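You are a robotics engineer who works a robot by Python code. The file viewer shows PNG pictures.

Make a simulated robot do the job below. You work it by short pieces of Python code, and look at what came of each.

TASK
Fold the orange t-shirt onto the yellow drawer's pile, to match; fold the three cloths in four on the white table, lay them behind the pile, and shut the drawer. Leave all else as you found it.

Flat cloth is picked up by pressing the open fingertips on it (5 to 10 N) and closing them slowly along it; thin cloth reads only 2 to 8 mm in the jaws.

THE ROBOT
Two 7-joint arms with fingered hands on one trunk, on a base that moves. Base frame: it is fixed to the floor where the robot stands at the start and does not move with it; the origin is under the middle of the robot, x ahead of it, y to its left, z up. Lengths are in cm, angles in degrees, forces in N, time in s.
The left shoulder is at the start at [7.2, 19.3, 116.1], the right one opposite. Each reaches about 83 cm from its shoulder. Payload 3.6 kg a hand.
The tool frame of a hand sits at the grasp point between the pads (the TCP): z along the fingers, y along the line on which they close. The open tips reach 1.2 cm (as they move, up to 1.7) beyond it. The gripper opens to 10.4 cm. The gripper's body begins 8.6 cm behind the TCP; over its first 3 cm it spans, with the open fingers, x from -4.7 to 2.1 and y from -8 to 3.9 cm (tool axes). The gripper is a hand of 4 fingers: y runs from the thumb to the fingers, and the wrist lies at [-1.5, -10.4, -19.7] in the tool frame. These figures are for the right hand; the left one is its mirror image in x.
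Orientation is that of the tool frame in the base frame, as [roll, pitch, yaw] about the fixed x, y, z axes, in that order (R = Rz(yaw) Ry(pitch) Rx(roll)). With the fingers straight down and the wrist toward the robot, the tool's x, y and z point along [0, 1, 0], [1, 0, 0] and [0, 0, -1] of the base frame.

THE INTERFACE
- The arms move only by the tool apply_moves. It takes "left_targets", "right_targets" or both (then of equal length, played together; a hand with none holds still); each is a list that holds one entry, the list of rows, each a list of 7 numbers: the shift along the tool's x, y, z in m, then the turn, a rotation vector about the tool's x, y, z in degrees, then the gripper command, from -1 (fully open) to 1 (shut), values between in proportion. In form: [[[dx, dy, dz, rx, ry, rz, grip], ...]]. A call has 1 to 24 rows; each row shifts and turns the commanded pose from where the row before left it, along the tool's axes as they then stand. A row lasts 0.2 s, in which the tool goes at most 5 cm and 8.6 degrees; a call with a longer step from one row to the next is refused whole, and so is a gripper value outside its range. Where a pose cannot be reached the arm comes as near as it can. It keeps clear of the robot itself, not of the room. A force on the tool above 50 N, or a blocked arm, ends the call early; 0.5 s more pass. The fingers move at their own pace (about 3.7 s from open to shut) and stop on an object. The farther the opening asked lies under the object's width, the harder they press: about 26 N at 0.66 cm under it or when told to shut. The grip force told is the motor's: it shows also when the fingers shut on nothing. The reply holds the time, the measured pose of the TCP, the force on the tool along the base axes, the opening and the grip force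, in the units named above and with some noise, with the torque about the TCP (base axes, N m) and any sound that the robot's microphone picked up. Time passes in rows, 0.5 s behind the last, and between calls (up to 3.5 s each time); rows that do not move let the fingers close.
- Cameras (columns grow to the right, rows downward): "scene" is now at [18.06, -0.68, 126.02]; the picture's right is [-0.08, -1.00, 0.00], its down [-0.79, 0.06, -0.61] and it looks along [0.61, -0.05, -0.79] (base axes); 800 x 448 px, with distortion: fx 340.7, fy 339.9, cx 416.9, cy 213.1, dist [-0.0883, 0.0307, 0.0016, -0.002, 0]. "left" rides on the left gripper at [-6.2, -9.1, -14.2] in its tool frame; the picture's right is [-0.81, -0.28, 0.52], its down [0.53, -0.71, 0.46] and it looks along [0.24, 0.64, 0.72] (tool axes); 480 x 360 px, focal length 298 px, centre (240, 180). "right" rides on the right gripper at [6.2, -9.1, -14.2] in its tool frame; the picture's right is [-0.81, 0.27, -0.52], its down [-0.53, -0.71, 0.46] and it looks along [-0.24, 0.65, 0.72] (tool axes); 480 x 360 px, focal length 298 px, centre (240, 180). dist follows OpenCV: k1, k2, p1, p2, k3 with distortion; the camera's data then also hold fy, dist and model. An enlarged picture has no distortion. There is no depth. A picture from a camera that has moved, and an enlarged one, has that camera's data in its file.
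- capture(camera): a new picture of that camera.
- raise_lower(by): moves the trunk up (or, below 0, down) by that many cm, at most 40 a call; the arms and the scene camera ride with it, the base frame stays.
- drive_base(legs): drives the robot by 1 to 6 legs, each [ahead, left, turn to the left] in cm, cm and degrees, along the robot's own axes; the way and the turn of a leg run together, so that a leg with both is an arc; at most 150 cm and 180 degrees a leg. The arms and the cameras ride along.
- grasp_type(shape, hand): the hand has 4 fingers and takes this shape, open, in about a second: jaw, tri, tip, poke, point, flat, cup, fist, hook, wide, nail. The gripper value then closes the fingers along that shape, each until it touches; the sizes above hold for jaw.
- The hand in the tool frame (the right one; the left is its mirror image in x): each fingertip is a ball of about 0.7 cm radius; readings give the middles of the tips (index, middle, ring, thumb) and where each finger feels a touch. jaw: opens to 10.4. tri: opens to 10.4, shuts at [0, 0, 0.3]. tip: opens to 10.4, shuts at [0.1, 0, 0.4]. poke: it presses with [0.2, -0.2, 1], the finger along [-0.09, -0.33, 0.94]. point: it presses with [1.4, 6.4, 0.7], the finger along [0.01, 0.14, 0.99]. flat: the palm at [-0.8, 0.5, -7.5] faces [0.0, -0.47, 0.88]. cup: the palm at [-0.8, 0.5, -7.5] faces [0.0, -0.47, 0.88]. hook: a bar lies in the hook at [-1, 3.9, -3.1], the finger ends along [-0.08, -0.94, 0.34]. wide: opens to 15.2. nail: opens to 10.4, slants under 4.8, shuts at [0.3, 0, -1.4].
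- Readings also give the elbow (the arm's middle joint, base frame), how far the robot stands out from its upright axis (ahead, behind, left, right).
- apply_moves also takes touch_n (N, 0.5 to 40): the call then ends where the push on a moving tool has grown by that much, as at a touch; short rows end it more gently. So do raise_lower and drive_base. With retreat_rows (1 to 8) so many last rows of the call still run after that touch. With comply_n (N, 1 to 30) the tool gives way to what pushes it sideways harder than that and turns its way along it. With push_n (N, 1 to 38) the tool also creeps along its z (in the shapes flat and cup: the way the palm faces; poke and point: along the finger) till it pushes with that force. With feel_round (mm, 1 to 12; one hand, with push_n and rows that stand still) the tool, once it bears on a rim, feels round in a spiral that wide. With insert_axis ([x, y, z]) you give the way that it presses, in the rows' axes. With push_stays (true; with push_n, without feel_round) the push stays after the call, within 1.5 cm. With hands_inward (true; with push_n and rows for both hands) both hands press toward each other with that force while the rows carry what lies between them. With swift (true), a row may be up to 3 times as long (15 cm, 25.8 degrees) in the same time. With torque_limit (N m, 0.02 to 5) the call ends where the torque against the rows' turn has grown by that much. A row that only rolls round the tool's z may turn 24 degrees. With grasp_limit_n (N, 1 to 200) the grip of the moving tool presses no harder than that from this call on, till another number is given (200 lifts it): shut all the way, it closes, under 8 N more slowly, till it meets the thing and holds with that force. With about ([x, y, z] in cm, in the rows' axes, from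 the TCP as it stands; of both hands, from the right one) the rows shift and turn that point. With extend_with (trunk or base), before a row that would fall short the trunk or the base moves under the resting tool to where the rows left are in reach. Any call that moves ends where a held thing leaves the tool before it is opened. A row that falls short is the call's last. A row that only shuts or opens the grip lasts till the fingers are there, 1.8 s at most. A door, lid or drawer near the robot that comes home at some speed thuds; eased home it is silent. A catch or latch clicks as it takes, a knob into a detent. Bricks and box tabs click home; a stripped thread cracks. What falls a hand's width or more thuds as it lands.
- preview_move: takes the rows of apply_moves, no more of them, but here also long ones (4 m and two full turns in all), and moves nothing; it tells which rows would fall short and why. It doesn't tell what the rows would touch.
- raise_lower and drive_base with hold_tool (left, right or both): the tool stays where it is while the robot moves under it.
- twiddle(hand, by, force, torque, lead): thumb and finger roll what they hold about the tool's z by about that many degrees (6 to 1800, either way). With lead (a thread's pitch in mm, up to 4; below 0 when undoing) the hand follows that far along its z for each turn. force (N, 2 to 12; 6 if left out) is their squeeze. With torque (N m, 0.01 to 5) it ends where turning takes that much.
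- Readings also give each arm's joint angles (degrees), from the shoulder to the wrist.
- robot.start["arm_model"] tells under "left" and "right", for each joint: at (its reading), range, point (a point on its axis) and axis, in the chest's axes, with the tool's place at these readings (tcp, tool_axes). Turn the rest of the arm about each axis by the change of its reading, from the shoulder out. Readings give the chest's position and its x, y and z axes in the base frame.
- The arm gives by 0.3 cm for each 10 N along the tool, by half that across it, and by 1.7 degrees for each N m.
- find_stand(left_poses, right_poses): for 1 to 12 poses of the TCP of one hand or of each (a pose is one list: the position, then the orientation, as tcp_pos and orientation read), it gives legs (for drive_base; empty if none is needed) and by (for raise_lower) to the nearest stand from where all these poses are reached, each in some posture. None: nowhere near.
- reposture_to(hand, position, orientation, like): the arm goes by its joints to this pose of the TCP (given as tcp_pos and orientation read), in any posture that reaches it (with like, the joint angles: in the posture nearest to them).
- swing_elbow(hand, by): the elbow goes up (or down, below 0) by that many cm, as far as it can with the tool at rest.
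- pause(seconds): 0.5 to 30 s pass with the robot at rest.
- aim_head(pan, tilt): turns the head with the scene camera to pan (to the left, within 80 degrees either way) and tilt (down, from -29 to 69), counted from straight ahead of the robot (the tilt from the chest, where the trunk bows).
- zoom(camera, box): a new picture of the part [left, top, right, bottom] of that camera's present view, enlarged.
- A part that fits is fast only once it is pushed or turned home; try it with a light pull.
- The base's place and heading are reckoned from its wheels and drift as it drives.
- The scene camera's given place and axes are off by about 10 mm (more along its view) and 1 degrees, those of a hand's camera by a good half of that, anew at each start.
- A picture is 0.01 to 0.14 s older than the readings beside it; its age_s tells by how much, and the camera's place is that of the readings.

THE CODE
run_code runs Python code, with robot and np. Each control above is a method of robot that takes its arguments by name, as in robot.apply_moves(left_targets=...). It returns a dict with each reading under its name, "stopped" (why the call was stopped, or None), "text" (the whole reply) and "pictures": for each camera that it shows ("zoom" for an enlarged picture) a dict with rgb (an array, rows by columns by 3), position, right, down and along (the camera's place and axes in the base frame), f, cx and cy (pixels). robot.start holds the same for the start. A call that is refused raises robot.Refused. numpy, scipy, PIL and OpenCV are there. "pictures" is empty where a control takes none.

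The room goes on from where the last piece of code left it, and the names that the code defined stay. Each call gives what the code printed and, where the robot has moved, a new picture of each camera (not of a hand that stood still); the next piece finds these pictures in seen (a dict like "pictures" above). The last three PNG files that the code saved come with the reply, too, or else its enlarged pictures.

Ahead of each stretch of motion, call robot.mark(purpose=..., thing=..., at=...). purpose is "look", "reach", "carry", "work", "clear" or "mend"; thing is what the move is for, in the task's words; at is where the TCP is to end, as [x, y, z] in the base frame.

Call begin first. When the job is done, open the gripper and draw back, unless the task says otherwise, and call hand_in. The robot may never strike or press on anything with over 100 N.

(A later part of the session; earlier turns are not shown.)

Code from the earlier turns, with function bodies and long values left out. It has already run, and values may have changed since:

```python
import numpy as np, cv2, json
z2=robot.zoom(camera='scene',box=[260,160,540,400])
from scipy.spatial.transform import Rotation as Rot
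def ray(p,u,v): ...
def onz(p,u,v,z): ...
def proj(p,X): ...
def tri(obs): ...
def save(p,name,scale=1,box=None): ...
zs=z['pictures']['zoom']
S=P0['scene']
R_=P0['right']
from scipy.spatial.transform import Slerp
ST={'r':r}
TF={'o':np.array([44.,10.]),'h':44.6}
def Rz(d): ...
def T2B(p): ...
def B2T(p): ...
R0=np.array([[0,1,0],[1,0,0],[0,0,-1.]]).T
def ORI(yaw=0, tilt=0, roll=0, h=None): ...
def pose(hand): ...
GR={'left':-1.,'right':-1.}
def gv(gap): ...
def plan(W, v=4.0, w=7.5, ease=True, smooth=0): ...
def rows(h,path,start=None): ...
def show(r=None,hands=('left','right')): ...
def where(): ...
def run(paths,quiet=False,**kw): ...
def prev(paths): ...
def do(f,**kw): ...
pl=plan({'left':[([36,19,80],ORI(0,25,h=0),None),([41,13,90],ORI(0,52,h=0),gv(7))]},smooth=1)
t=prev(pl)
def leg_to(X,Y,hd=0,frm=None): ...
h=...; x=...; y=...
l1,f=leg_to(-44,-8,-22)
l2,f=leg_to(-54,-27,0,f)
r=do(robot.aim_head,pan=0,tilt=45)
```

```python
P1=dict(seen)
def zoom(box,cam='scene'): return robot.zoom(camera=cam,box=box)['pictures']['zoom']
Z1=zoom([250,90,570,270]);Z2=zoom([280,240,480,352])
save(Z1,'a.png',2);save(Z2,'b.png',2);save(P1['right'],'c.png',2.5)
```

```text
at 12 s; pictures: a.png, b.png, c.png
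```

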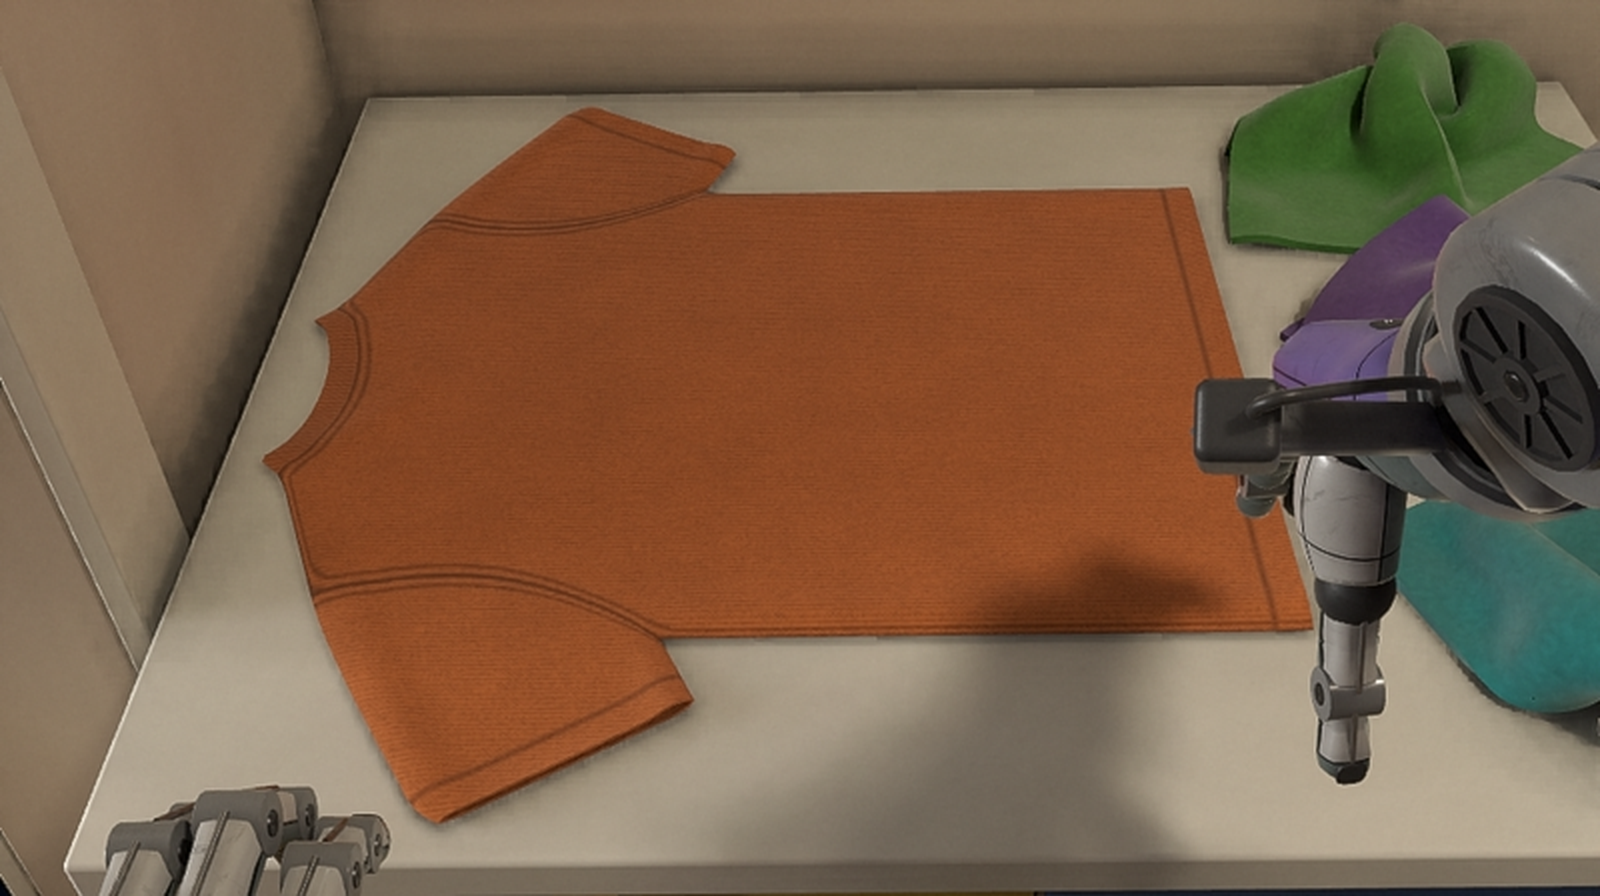

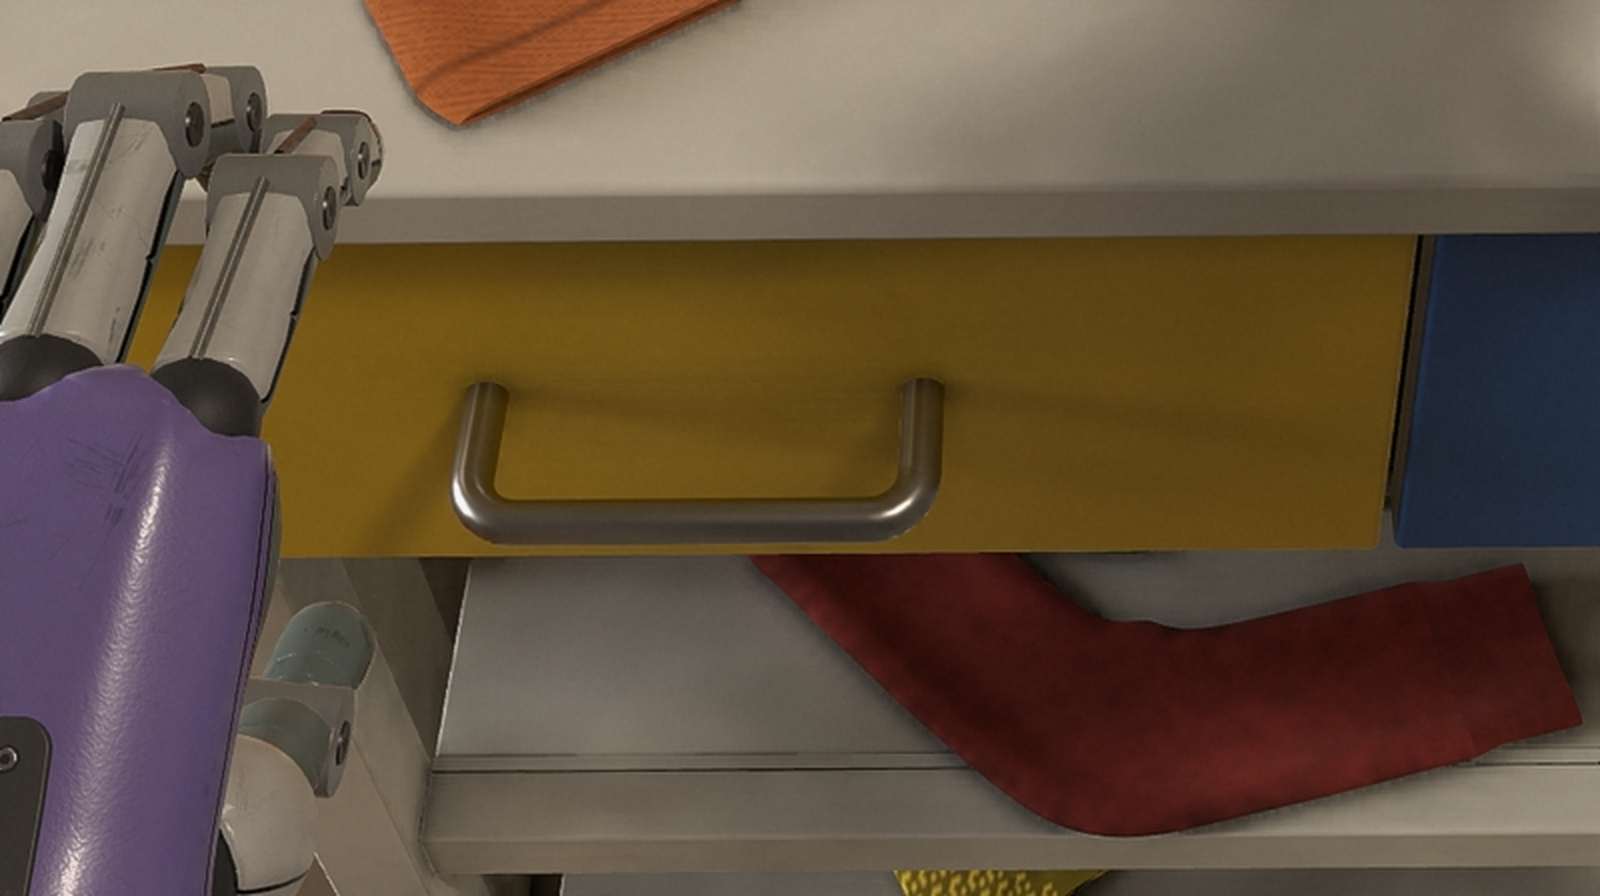

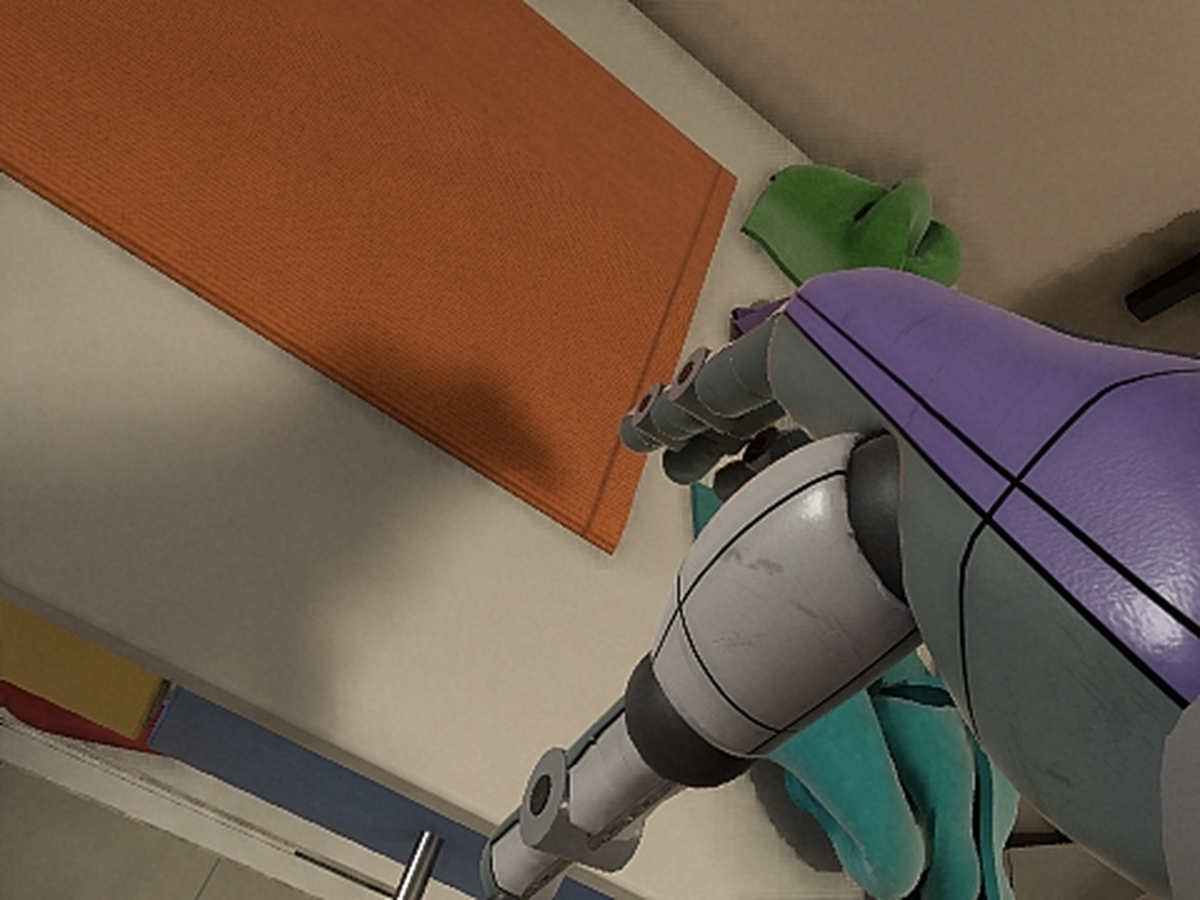

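```python
def T3(obs):
    X,e=tri(obs);return B2T(X),e
Rr=P1['right'];Ll=P1['left'];zs2=z2['pictures']['zoom']
print('hemN',T3([(Z1,1312/2,630/2),(Rr,612/2.5,553/2.5)]),T3([(Z1,1312/2,630/2),(zs,529,187)]),T3([(R_,260,97),(Rr,612/2.5,553/2.5)]))
print('hemF',T3([(Z1,1188/2,187/2),(Rr,737/2.5,178/2.5)]),T3([(Z1,1188/2,187/2),(zs,366,111)]))
print('slN1',T3([(Z1,692/2,702/2),(Ll,373,233)]),T3([(Z1,692/2,702/2),(zs,430,296)]),T3([(Z1,692/2,702/2),(R_,72,113)]))
print('slN2',T3([(Z1,438/2,822/2),(Ll,304,295)]),T3([(Z1,438/2,822/2),(zs,412,372)]))
print('fl',T3([(Z1,63/2,864/2),(S,667/2,540/2)]))
print('bl',T3([(Z1,367/2,98/2),(Ll,266,232)]))
print('handle roots',T3([(Z2,487/2,390/2),(zs2,381,166)]),T3([(Z2,923/2,386/2),(zs2,447,103)]))
print('handle bends',T3([(Z2,478/2,512/2),(zs2,403,180)]),T3([(Z2,916/2,508/2),(zs2,466,117)]))
print('drawer br',T3([(Z2,1378/2,548/2),(zs2,502,82)]),T3([(Z2,1378/2,548/2),(R_,409/2.5,558/2.5)]))
print('panel',T3([(P1['scene'],388,8),(Ll,277,98)]),T3([(P1['scene'],535,7),(Ll,394,13)]))
for zt in (78,79,80):
    print(zt,[B2T(onz(Z1,u/2,v/2,zt))[:2] for u,v in [(63,864),(1500,857),(367,98),(1560,83)]])
```

```text
hemN (array([  6.09, -44.84,  85.55]), [0.13, 0.13]) (array([ 11.99, -47.56,  79.52]), [0.02, 0.02]) (array([ 11.7 , -48.1 ,  77.76]), [0.18, 0.18])
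hemF (array([ 62.97, -52.82,  69.77]), [0.09, 0.09]) (array([ 47.4 , -48.79,  78.51]), [0.39, 0.39])
slN1 (array([  8.28, -22.29,  79.99]), [0.33, 0.33]) (array([  8.09, -22.54,  79.6 ]), [0.34, 0.34]) (array([  9.19, -22.22,  77.79]), [0.77, 0.77])
slN2 (array([  2.95, -12.87,  79.4 ]), [0.66, 0.66]) (array([  2.48, -13.42,  79.06]), [0.65, 0.65])
fl (array([ 1.03, -0.25, 78.96]), [0.59, 0.59])
bl (array([57.02, -0.09, 79.78]), [1.26, 1.26])
handle roots (array([  1.64, -12.51,  69.23]), [0.73, 0.73]) (array([  1.44, -23.49,  69.59]), [0.61, 0.61])
handle bends (array([ -1.47, -12.75,  69.08]), [0.54, 0.54]) (array([ -1.58, -23.43,  69.31]), [0.41, 0.41])
drawer br (array([  1.4 , -35.52,  61.87]), [0.27, 0.27]) (array([  1.05, -35.06,  61.57]), [0.89, 0.89])
panel (array([ 47.23, -22.44, 108.35]), [0.23, 0.23]) (array([ 47.45, -54.39, 108.8 ]), [0.31, 0.31])
78 [array([2.46, 0.34]), array([  1.68, -52.48]), array([60.57, -0.4 ]), array([ 60.96, -74.64])]
79 [array([ 1.71, -0.22]), array([  0.95, -51.96]), array([58.63, -0.94]), array([ 59.02, -73.67])]
80 [array([ 0.96, -0.78]), array([  0.21, -51.45]), array([56.7 , -1.48]), array([ 57.08, -72.7 ])]
at 12 s; pictures: none, as the robot has not moved
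```

```python
for zz in (68.5,69.3,70): print(zz,B2T(onz(Z2,700/2,522/2,zz)),B2T(onz(Z2,487/2,392/2,zz)),B2T(onz(Z2,923/2,388/2,zz)))
bar=np.array([-2.2,-18.0,69.3])
for t in (45,55,65):
    Rg=ORI(0,t);zt=np.array([np.sin(np.radians(t)),0,-np.cos(np.radians(t))])
    g=bar+1.4*zt+[0,-0.8,0]
    print('tilt',t)
    prev(plan({'left':[(T2B(g-7*zt),Rg,gv(4)),(T2B(g),Rg,None),(T2B(g+[-24,0,0]),Rg,None)]},v=2.5))
```

```text
68.5 [ -0.92 -18.15  68.5 ] [  2.89 -12.4   68.5 ] [  2.77 -23.53  68.5 ]
69.3 [ -1.37 -18.27  69.3 ] [  2.38 -12.6   69.3 ] [  2.26 -23.58  69.3 ]
70 [ -1.77 -18.38  70.  ] [  1.93 -12.78  70.  ] [  1.82 -23.62  70.  ]
tilt 45
every row is in reach
left fingertips at the last pose, as now bent (base frame): [[42.0, -19.2, 71.0], [40.8, -18.0, 71.0], [39.5, -17.0, 71.4], [37.3, -23.0, 65.1]]
tilt 55
every row is in reach
left fingertips at the last pose, as now bent (base frame): [[41.7, -19.5, 71.8], [40.5, -18.2, 71.8], [39.2, -17.3, 72.1], [37.8, -22.5, 64.9]]
tilt 65
every row is in reach
left fingertips at the last pose, as now bent (base frame): [[41.4, -19.8, 72.4], [40.2, -18.6, 72.4], [38.8, -17.7, 72.6], [38.4, -21.9, 64.8]]
at 12 s; pictures: scene
```

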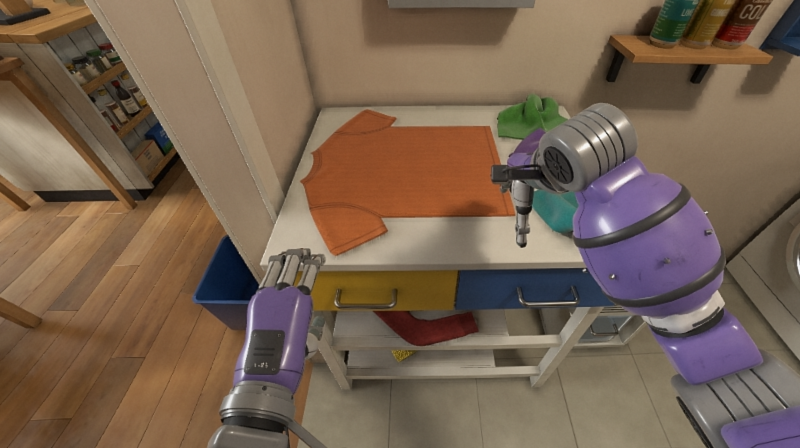

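```python
t=55;Rg=ORI(0,t);zt=np.array([np.sin(np.radians(t)),0,-np.cos(np.radians(t))])
bar=np.array([-1.6,-18.2,69.3]);g=bar+1.2*zt+[0,-0.9,0]
robot.mark(purpose='reach',thing="yellow drawer's handle",at=T2B(g).tolist())
run(plan({'left':[(T2B(g-6*zt+[-2.5,0.5,2.5]),Rg,gv(4.5)),(T2B(g-5*zt),Rg,gv(4.5))]},v=[3.5,2],smooth=1))
Zh=zoom([280,240,480,352]);Pl=robot.capture(camera='left')['pictures']['left']
save(Zh,'a.png',1.5);save(Pl,'b.png',2.5)
```

```text
t 14.7 stopped: None
  left T [ -4.68 -19.08  71.45] yaw,tilt,roll [-0.2 55.1  0.3] F [0.1 0.3 0.3] gap 4.54 gf 0.0 elb [-49.  -2.  85.] q [  18.   12.  -33.   89. -111.  -40.  120.]
  | left joints allow a turn about the tool's z of: [310.0, -40.0]
at 15 s; pictures: scene, left, a.png, b.png
```

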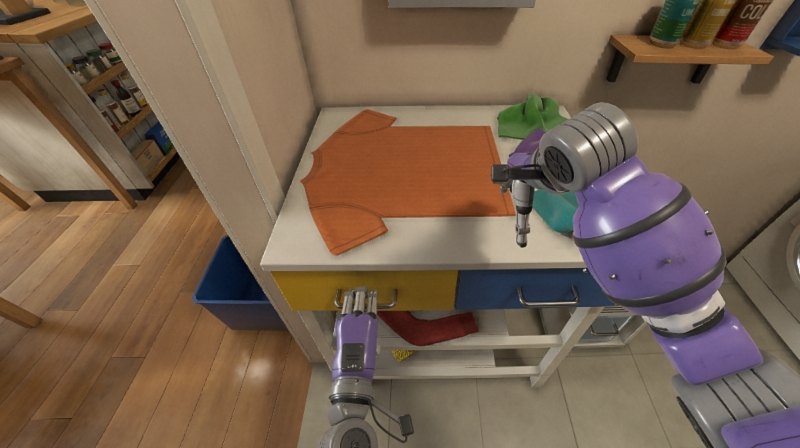

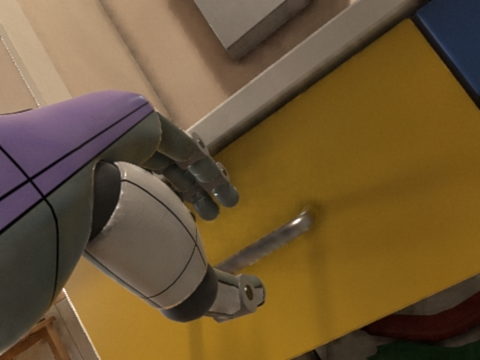

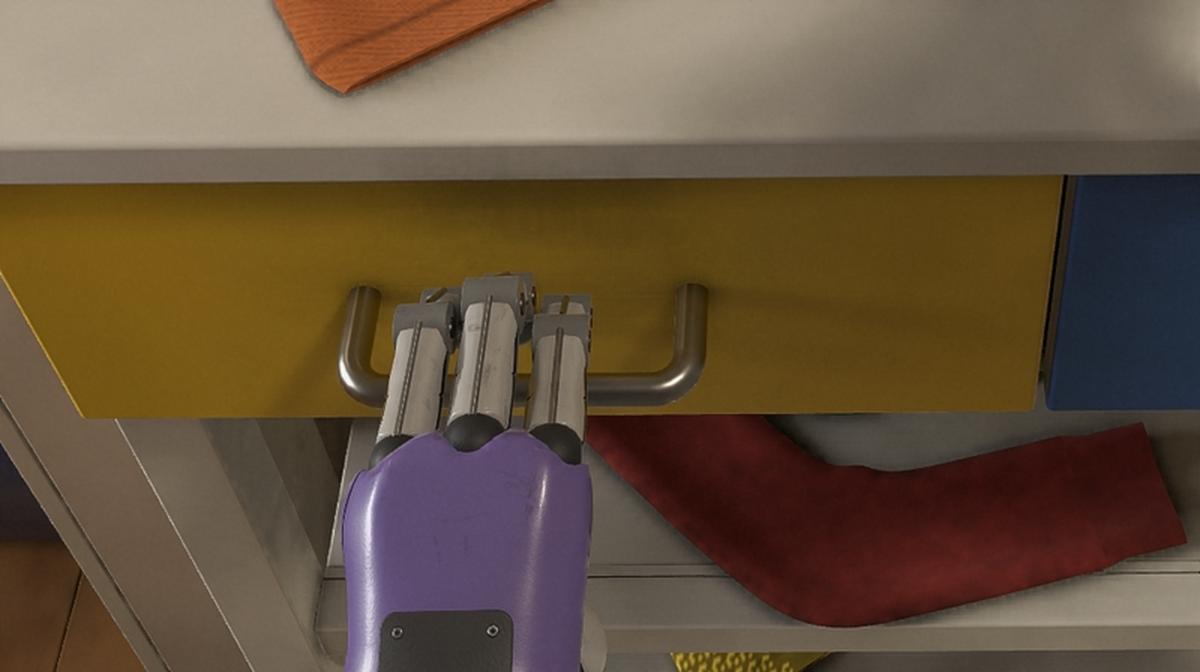

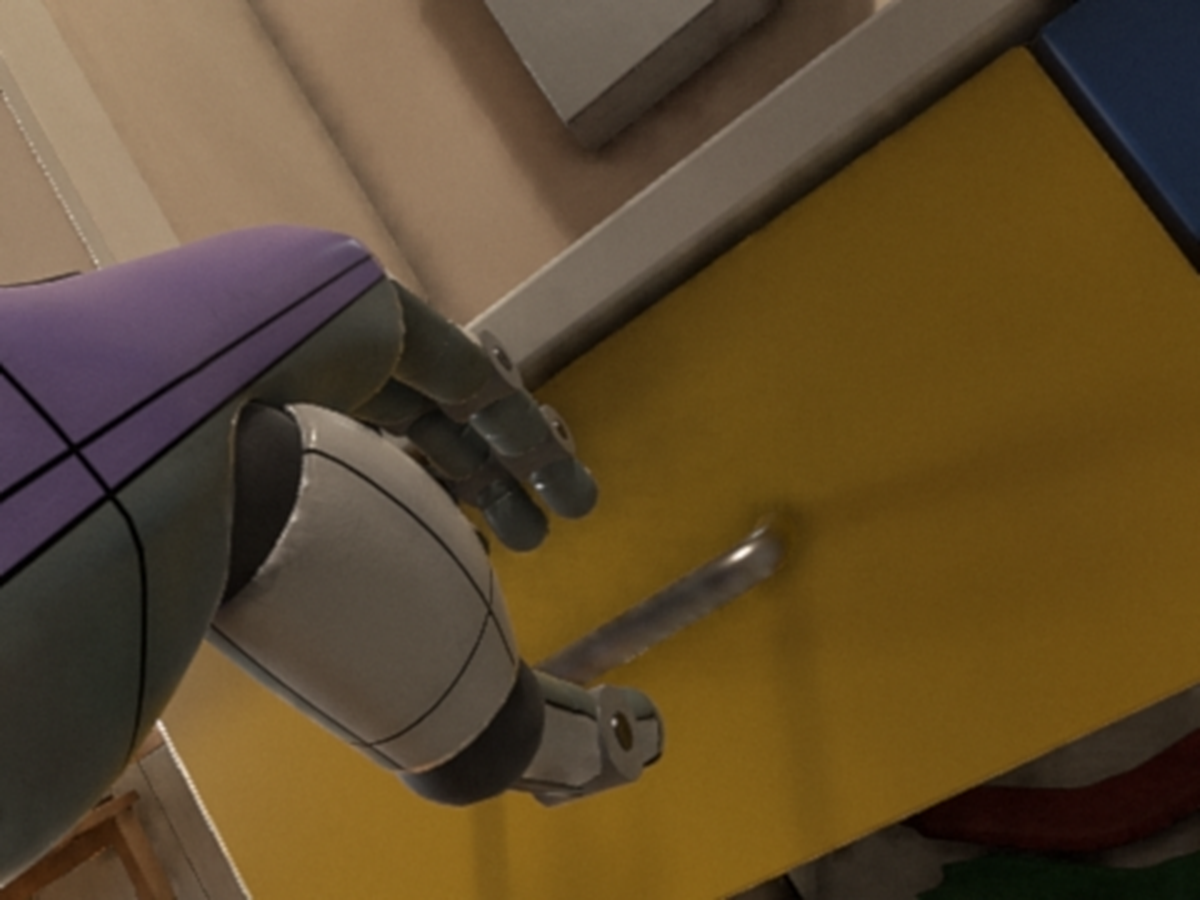

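```python
print(T3([(Z2,916/2,508/2),(Pl,760/2.5,555/2.5)]))
print('root',T3([(Z2,923/2,388/2),(Pl,772/2.5,535/2.5)]))
print('top edge',[B2T(tri([(Z1,u/2,862/2),(Pl,800/2.5,88/2.5)])[0]) for u in (700,800,900)],[tri([(Z1,u/2,862/2),(Pl,800/2.5,88/2.5)])[1] for u in (700,800,900)])
for u in (600,700,800): print(T3([(Z2,u/2,521/2),(Pl,600/2.5,648/2.5)]))
print(B2T(Pl['position']))
for X in (1,2,3):
    o,d=ray(Pl,1025/2.5,47/2.5);o=B2T(o);d=Rz(-TF['h'])@d;print('drawer top right',o+d*(X-o[0])/d[0])
print(ST['r']['left_fingertips'])
```

```text
(array([ -1.53, -22.96,  69.87]), [0.58, 0.58])
root (array([  1.87, -23.07,  69.82]), [0.55, 0.55])
top edge [array([ -0.55, -26.52,  80.24]), array([ -0.  , -28.33,  80.11]), array([  0.36, -30.16,  80.12])] [[3.35, 3.35], [1.65, 1.65], [0.08, 0.08]]
(array([ -1.35, -16.46,  69.79]), [0.56, 0.56])
(array([ -1.96, -17.89,  69.97]), [0.53, 0.53])
(array([ -2.67, -19.34,  70.25]), [1.62, 1.62])
[-21.48 -25.29  72.12]
drawer top right [  1.   -35.27  77.53]
drawer top right [  2.   -35.72  77.77]
drawer top right [  3.   -36.16  78.01]
[[-0.57, 2.96, 0.36], [1.09, 3.01, 0.34], [2.68, 3.05, 0.08], [-0.05, -3.12, 0.3]]
at 15 s; pictures: none, as the robot has not moved
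```

```python
bar=np.array([-1.7,-17.9,69.85]);g=bar+1.3*zt+[0,-1.0,0]
run(plan({'left':[(T2B(g),Rg,gv(4.0))]},v=1.2),touch_n=6)
def grip(h,val,n=1,**kw):
    hs=[h] if isinstance(h,str) else h
    R={a+'_targets':[[[0,0,0,0,0,0,float(GR[a]+(val-GR[a])*(i+1)/n)] for i in range(n)]] for a in hs}
    r=robot.apply_moves(**R,**kw);ST['r']=r
    for a in hs: GR[a]=val
    show(r,hs);return r
if not ST['r']['stopped']: grip('left',1)
```

```text
t 16.9 stopped: stopped in row 5 (left hand): the force on the tool changed by as much as was asked; the commanded pose now lies on the row's line, as far along as the tool got
  left T [ -1.98 -18.97  69.94] yaw,tilt,roll [-0.  55.2  0.2] F [-2.9  0.8  0.9] gap 3.88 gf 0.1 elb [-46.  -3.  85.] q [  24.   12.  -35.   81. -112.  -40.  124.]
  | left_touch: [[-1.0, 2.65, 1.19], -, -, -]
  | left joints allow a turn about the tool's z of: [310.0, -70.0]
  | stopped in row 5 (left hand): the force on the tool changed by as much as was asked; the commanded pose now lies on the row's line, as far along as the tool got
at 17 s; pictures: scene, left
```

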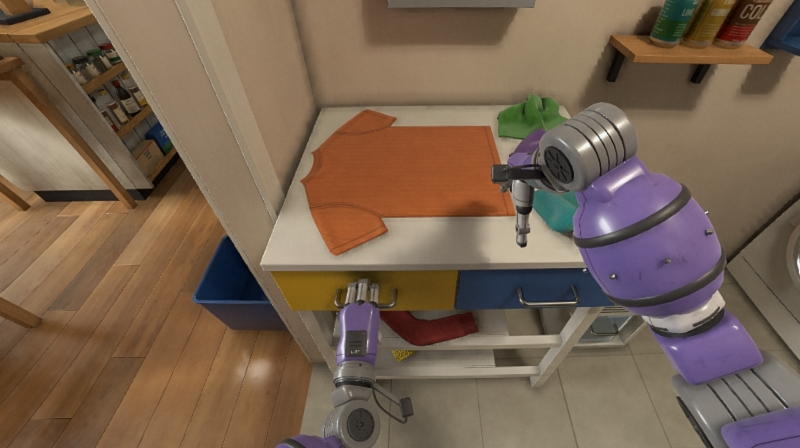

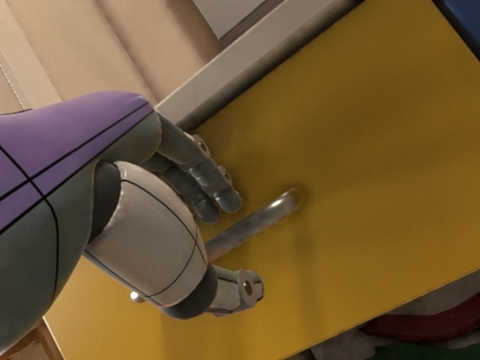

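```python
p,R=pose('left')
run({'left':[(p+[0,0,-0.25],R,0.6),(p+[0,0,-0.5],R,1)]+[(p+[0,0,-0.5],R,1)]*6})
print(ST['r']['left_fingertips'])
```

```text
t 19.0 stopped: None
  left T [ -1.88 -18.91  69.22] yaw,tilt,roll [-0.  54.9  0.2] F [ 3.  -0.3  0.3] gap 0.0 gf 25.8 elb [-45.  -3.  85.] q [  24.   12.  -35.   79. -112.  -41.  126.]
  | left_mean force: [0.51, 0.38, 0.31]
  | left_touch: [[-0.73, 0.61, -1.22], -, [2.87, 0.4, -0.93], [-0.08, -0.26, -0.48]]
  | right_mean force: [-0.1, -0.15, 0.1]
  | left joints allow a turn about the tool's z of: [310.0, -70.0]
[[-0.56, 0.33, 0.36], [1.1, -0.05, 0.13], [2.71, 0.07, 0.04], [0.0, -0.41, 0.23]]
at 19 s; pictures: scene, left
```

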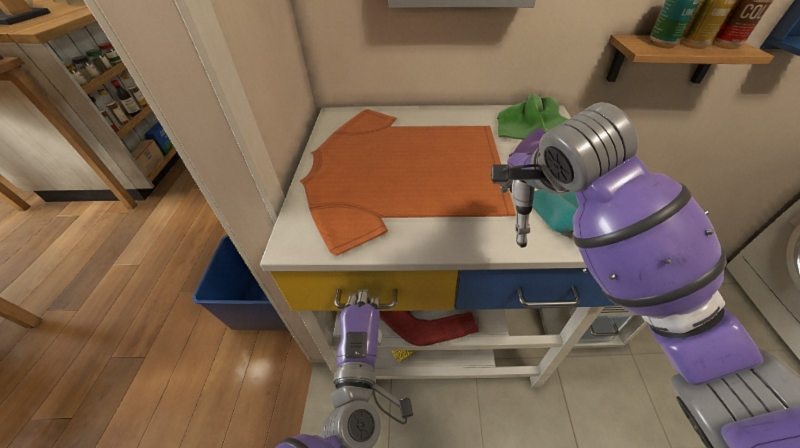

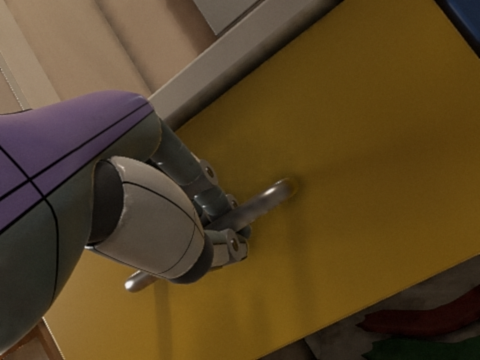

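```python
p,R=pose('left');HG=B2T(p);HR=R.copy()
tg=T2B(HG+[-22,0,0])
robot.mark(purpose='work',thing='yellow drawer',at=tg.tolist())
run(plan({'left':[(tg,R,1)]},v=1.6),comply_n=8)
```

```text
t 22.7 stopped: None
  left T [-23.5  -18.66  69.18] yaw,tilt,roll [ 0.1 55.1  0.2] F [8.3 3.2 0.2] gap 0.0 gf 26.3 elb [-59.   2.  89.] q [  -2.   21.  -45.   94. -122.  -62.  127.]
  | left_touch: [[-0.7, 0.64, -1.17], -, [2.79, 0.49, -0.76], [-0.06, -0.19, -0.61]]
  | left joints allow a turn about the tool's z of: [130.0, -10.0]
at 23 s; pictures: scene, left
```

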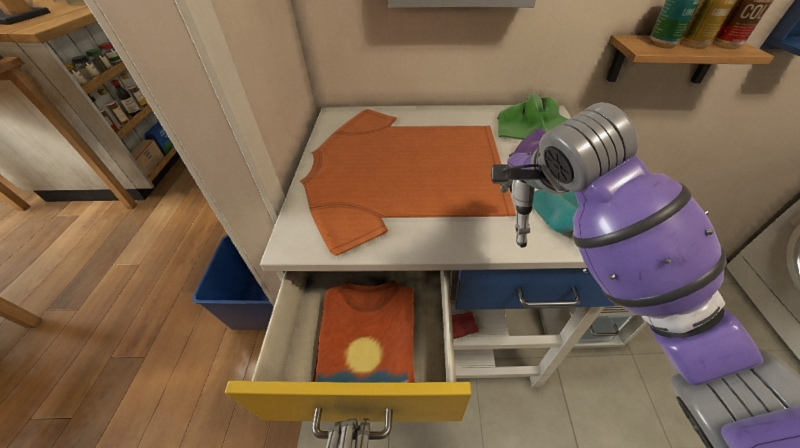

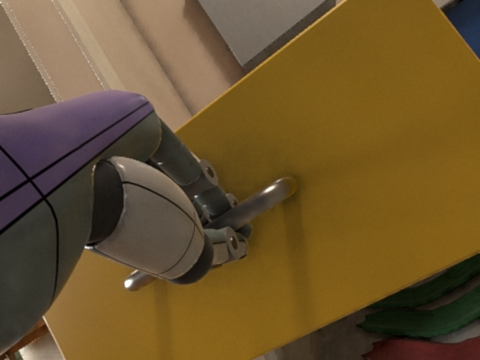

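```python
P2=dict(seen)
Zd=zoom([220,255,500,412]);save(Zd,'a.png',2)
Zd2=zoom([290,272,450,390]);save(Zd2,'b.png',2)
```

```text
at 23 s; pictures: a.png, b.png
```

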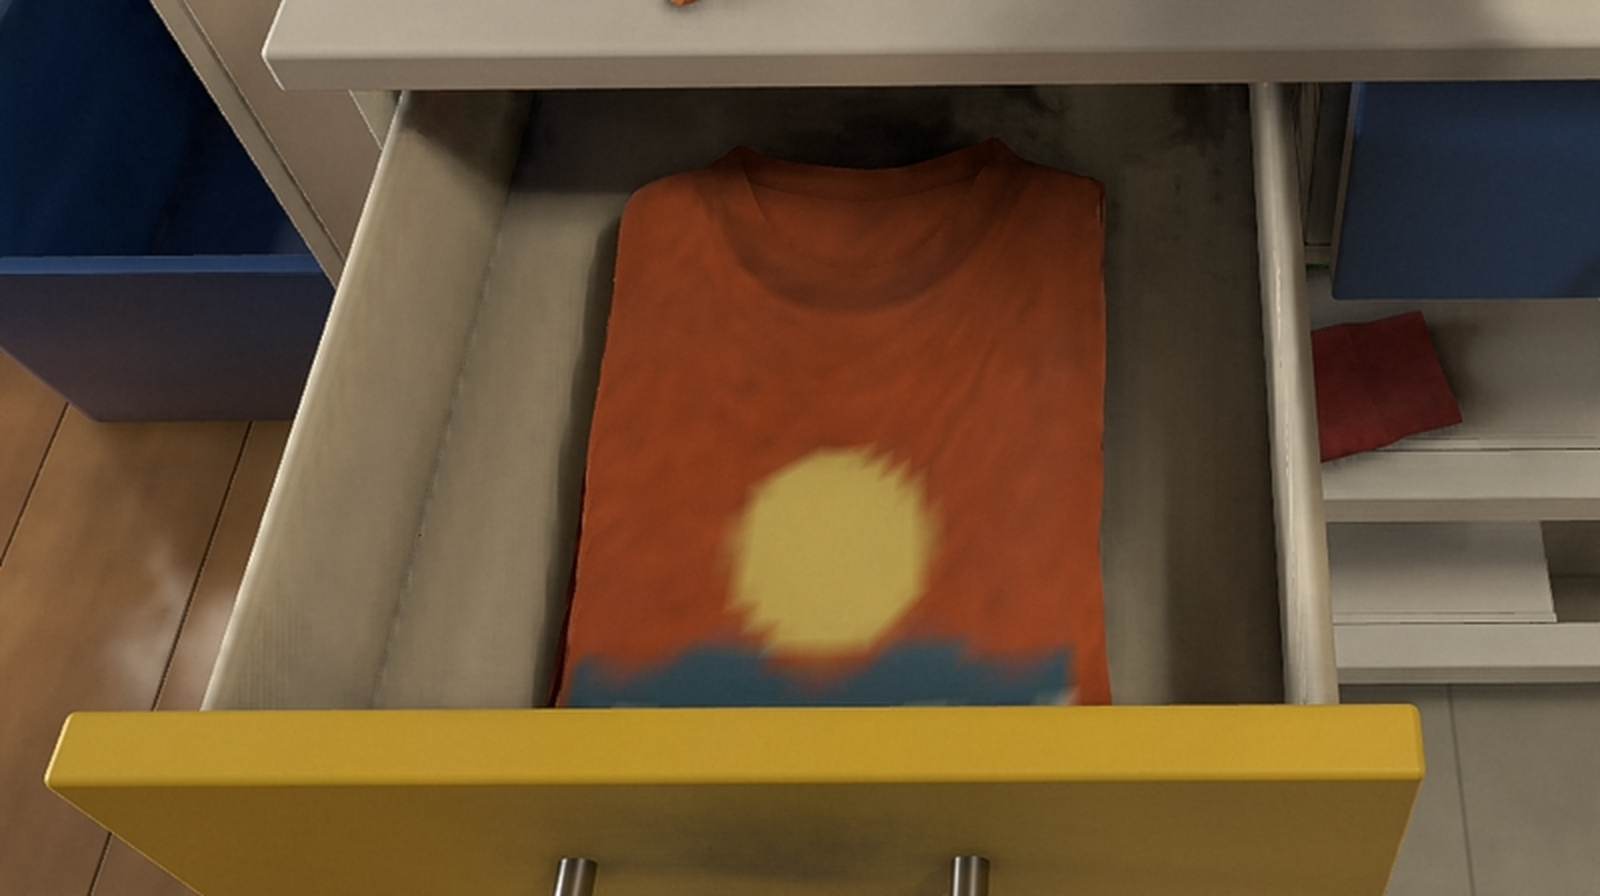

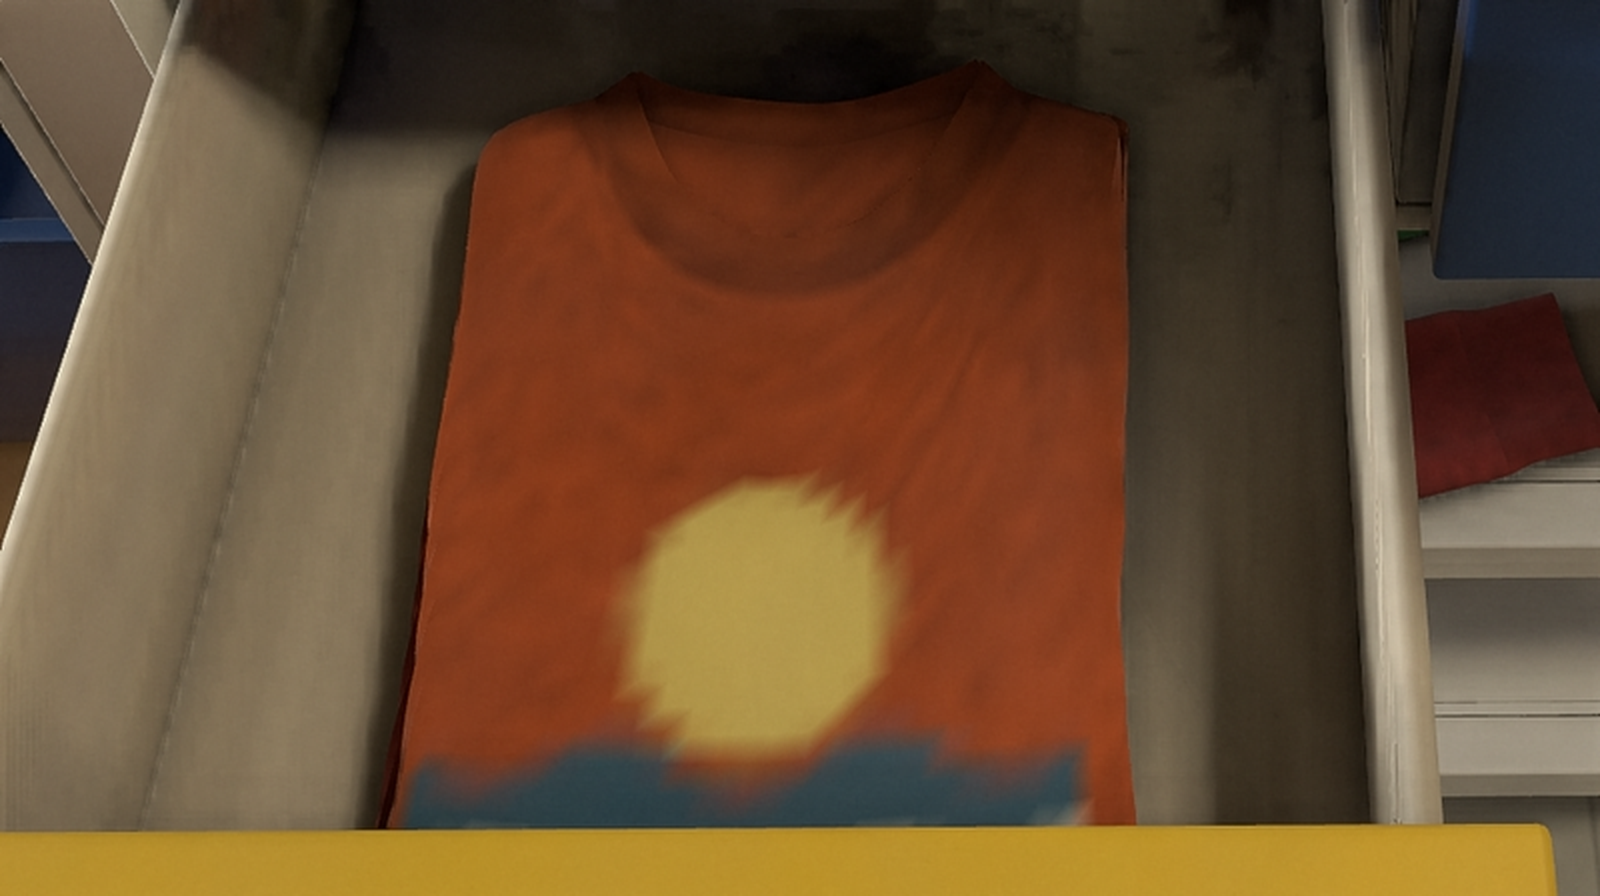

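```python
def onX(p,u,v,X,ax=0):
    o,d=ray(p,u,v);o=B2T(o);d=Rz(-TF['h'])@d;return o+d*(X-o[ax])/d[ax]
def oT(p,u,v,z,sc=1): return B2T(onz(p,u/sc,v/sc,z))
print('cam',B2T(Zd['position']))
print('front top',[oT(Zd,u,v,77.5,2) for u,v in [(47,785),(1424,778),(70,712),(1417,704)]])
for zz in (74,75,76): print('rim',zz,[oT(Zd,u,v,zz,2)[:2] for u,v in [(203,708),(402,92),(1285,703),(1338,703),(1250,85),(1295,85)]])
for zz in (62.5,63.5,64.5): print('floor left',zz,[oT(Zd,u,v,zz,2)[:2] for u,v in [(373,706),(510,195)]])
for zz in (65,66.5,68): print('pile',zz,[oT(Zd,u,v,zz,2)[:2] for u,v in [(625,200),(1103,183),(565,706),(1111,704),(742,146),(997,139)]])
OUT=dict(hemN=(1312,630),hemF=(1188,187),pitF=(710,191),slF1=(735,153),slF2=(588,106),shF=(432,222),nkF=(316,320),nkC=(326,378),nkN=(263,460),shN=(315,600),slN2=(432,822),slN1=(692,702),pitN=(664,638))
for k,(u,v) in OUT.items(): print(k,oT(Z1,u,v,80.3,2))
p,R=np.array(P1['right']['position']),None
rr=ST['r'];p,R=pose('right')
tips=np.array([p+R@np.array(q) for q in rr['right_fingertips']]);print(proj(Z1,tips)*2)
```

```text
cam [-34.29 -27.1  127.02]
front top [array([-19.37,  -1.01,  77.5 ]), array([-19.91, -34.85,  77.5 ]), array([-17.69,  -0.93,  77.5 ]), array([-18.2 , -34.91,  77.5 ])]
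rim 74 [array([-16.48,  -2.63]), array([ 3.59, -2.87]), array([-16.96, -31.89]), array([-16.99, -33.32]), array([  3.27, -32.36]), array([  3.24, -33.93])]
rim 75 [array([-16.82,  -3.1 ]), array([ 2.87, -3.33]), array([-17.29, -31.8 ]), array([-17.32, -33.21]), array([  2.56, -32.26]), array([  2.53, -33.8 ])]
rim 76 [array([-17.16,  -3.56]), array([ 2.16, -3.79]), array([-17.62, -31.71]), array([-17.65, -33.09]), array([  1.85, -32.16]), array([  1.82, -33.67])]
floor left 62.5 [array([-12.68,  -2.9 ]), array([ 6.67, -3.26])]
floor left 63.5 [array([-13.01,  -3.28]), array([ 6.04, -3.63])]
floor left 64.5 [array([-13.35,  -3.65]), array([ 5.4, -4. ])]
pile 65 [array([ 4.77, -8.68]), array([  5.15, -27.2 ]), array([-13.64,  -9.91]), array([-13.94, -27.19]), array([  7.14, -12.9 ]), array([  7.26, -23.01])]
pile 66.5 [array([ 3.82, -9.13]), array([  4.19, -27.19]), array([-14.14, -10.33]), array([-14.43, -27.19]), array([  6.14, -13.25]), array([  6.25, -23.11])]
pile 68 [array([ 2.88, -9.57]), array([  3.24, -27.19]), array([-14.64, -10.75]), array([-14.92, -27.18]), array([  5.14, -13.59]), array([  5.25, -23.2 ])]
hemN [ 11.26 -47.24  80.3 ]
hemF [ 45.12 -48.18  80.3 ]
pitF [ 45.25 -22.15  80.3 ]
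slF1 [ 49.29 -23.42  80.3 ]
slF2 [ 54.88 -14.72  80.3 ]
shF [42.42 -7.53 80.3 ]
nkF [33.54 -3.19 80.3 ]
nkC [28.8  -4.61 80.3 ]
nkN [22.79 -2.99 80.3 ]
shN [13.81 -7.1  80.3 ]
slN2 [  2.32 -13.57  80.3 ]
slN1 [  7.91 -22.64  80.3 ]
pitN [ 11.35 -21.4   80.3 ]
[[1260.17  517.19]
 [1303.84  517.73]
 [1355.15  511.16]
 [1349.86  773.99]]
at 23 s; pictures: none, as the robot has not moved
```

```python
robot.mark(purpose='look',thing='yellow drawer',at=ST['r']['left_tcp_pos'])
r=do(robot.aim_head,pan=0,tilt=68);where()
P3=robot.capture(camera='scene')['pictures']['scene'];save(P3,'a.png',2)
print(B2T(P3['position']))
```

```text
robot T [-53.45 -26.85] hd -0.9 chest [-47.76 -26.81 116.99] bow 28.8 travel [-39.4, 14.2] out [64.0, 26.0, 36.0, 38.0] head [0.0, 68.0]
[-37.24 -27.02 123.87]
at 24 s; pictures: scene, a.png
```

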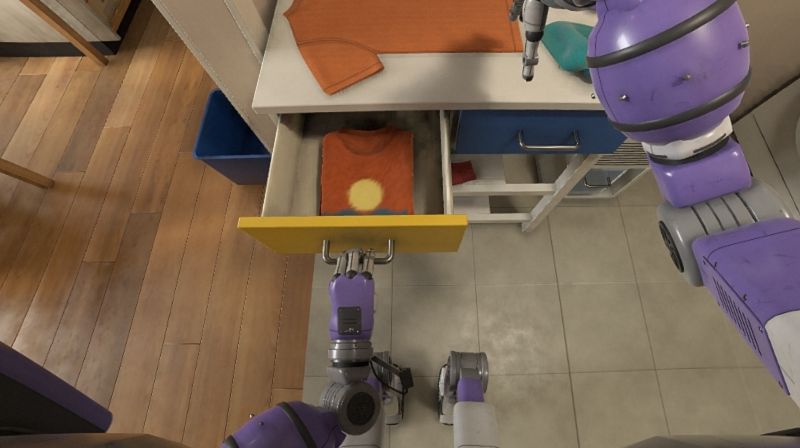

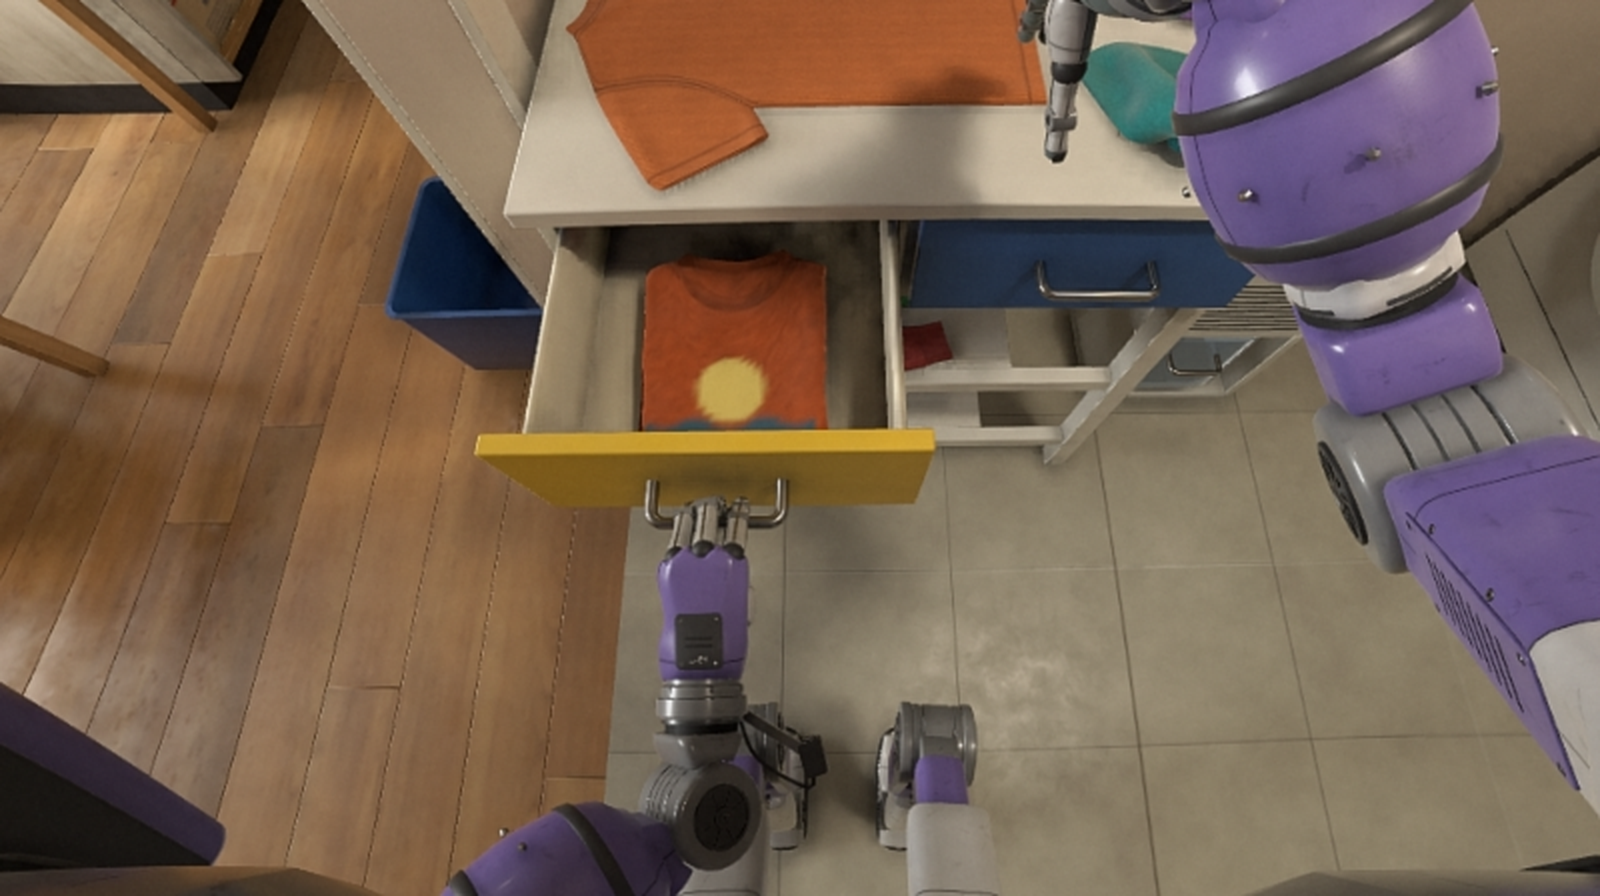

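```python
def P6(pT,R): return [float(x) for x in np.r_[T2B(pT),Rot.from_matrix(R).as_euler('xyz',degrees=True)]]
for X in (42,50,52):
    f=robot.find_stand(left_poses=[P6([X,-15.5,81.2],ORI()),P6([4,-15,81.2],ORI())],right_poses=[P6([43,-46,81.2],ORI()),P6([12,-46,81.2],ORI())])
    print(X,f['text'] if isinstance(f,dict) else f)
for d in (72,76,80,84,88):
    print(d);prev({'right':[(T2B([-53.45+d,-46,81.2]),ORI(),-1)]})
```

```text
42 legs: None
by: None
50 legs: None
by: None
52 legs: None
by: None
72
every row is in reach
right fingertips at the last pose, as now bent (base frame): [[93.2, -5.3, 81.0], [94.5, -6.4, 80.9], [95.6, -7.6, 81.3], [85.3, -13.9, 81.0]]
76
every row is in reach
right fingertips at the last pose, as now bent (base frame): [[96.0, -2.5, 81.0], [97.3, -3.6, 80.9], [98.5, -4.8, 81.3], [88.1, -11.1, 81.1]]
80
right hand would fall short: row 1 (row 1: the arm is stretched; short by 4.1 cm and 0.0 degrees; the last pose is in reach with the trunk moved by -15.0 cm; with extend_with the robot looks for a place from which the rows are in reach)
right fingertips at the last pose, as now bent (base frame): [[98.9, 0.3, 81.0], [100.1, -0.8, 80.9], [101.3, -2.0, 81.3], [91.0, -8.3, 81.1]]
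84
right hand would fall short: row 1 (row 1: the arm is stretched; short by 8.0 cm and 0.0 degrees; no clear posture reaches the last pose from here; it does with the base 10.0 cm ahead and 0.0 to the left and the trunk moved by -15.0; with extend_with the robot looks for a place from which the rows are in reach)
right fingertips at the last pose, as now bent (base frame): [[101.7, 3.2, 81.0], [103.0, 2.0, 80.9], [104.2, 0.8, 81.3], [93.8, -5.5, 81.1]]
88
right hand would fall short: row 1 (row 1: the arm is stretched; short by 11.9 cm and 0.0 degrees; no clear posture reaches the last pose from here; it does with the base 10.0 cm ahead and 0.0 to the left and the trunk moved by -30.0; with extend_with the robot looks for a place from which the rows are in reach)
right fingertips at the last pose, as now bent (base frame): [[104.6, 6.0, 81.0], [105.8, 4.8, 80.9], [107.0, 3.6, 81.3], [96.7, -2.7, 81.1]]
at 24 s; pictures: scene
```

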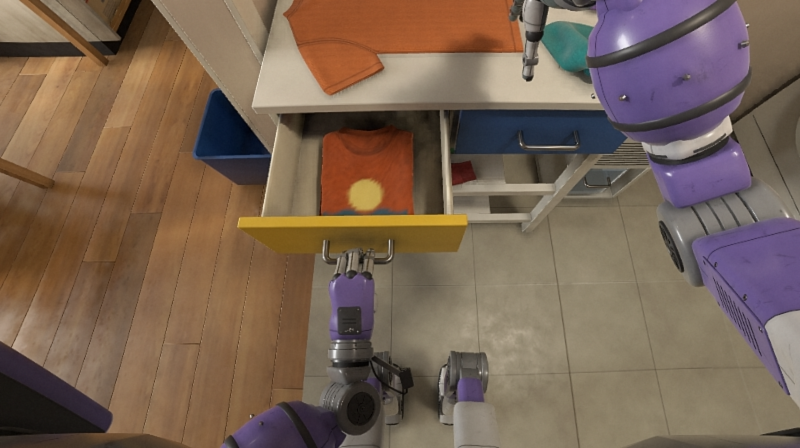

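```python
R3=ST['r']
p,R=pose('left')
tg=T2B(HG+[-0.6,0,0])
robot.mark(purpose='work',thing='yellow drawer',at=tg.tolist())
run(plan({'left':[(T2B(HG+[-3,0,0]),R,1),(tg,R,1)]},v=[2.2,0.8]),comply_n=8)
```

```text
t 26.9 stopped: None
  left T [ -3.37 -19.25  68.72] yaw,tilt,roll [-0.4 55.1  0.3] F [-8.3 -0.6 -0.1] gap 0.0 gf 25.3 elb [-46.  -2.  85.] q [  24.   14.  -40.   79. -110.  -45.  125.]
  | left_touch: [-, -, -, [0.0, -0.76, -2.39]]
  | left joints allow a turn about the tool's z of: [310.0, -70.0]
at 27 s; pictures: scene, left
```

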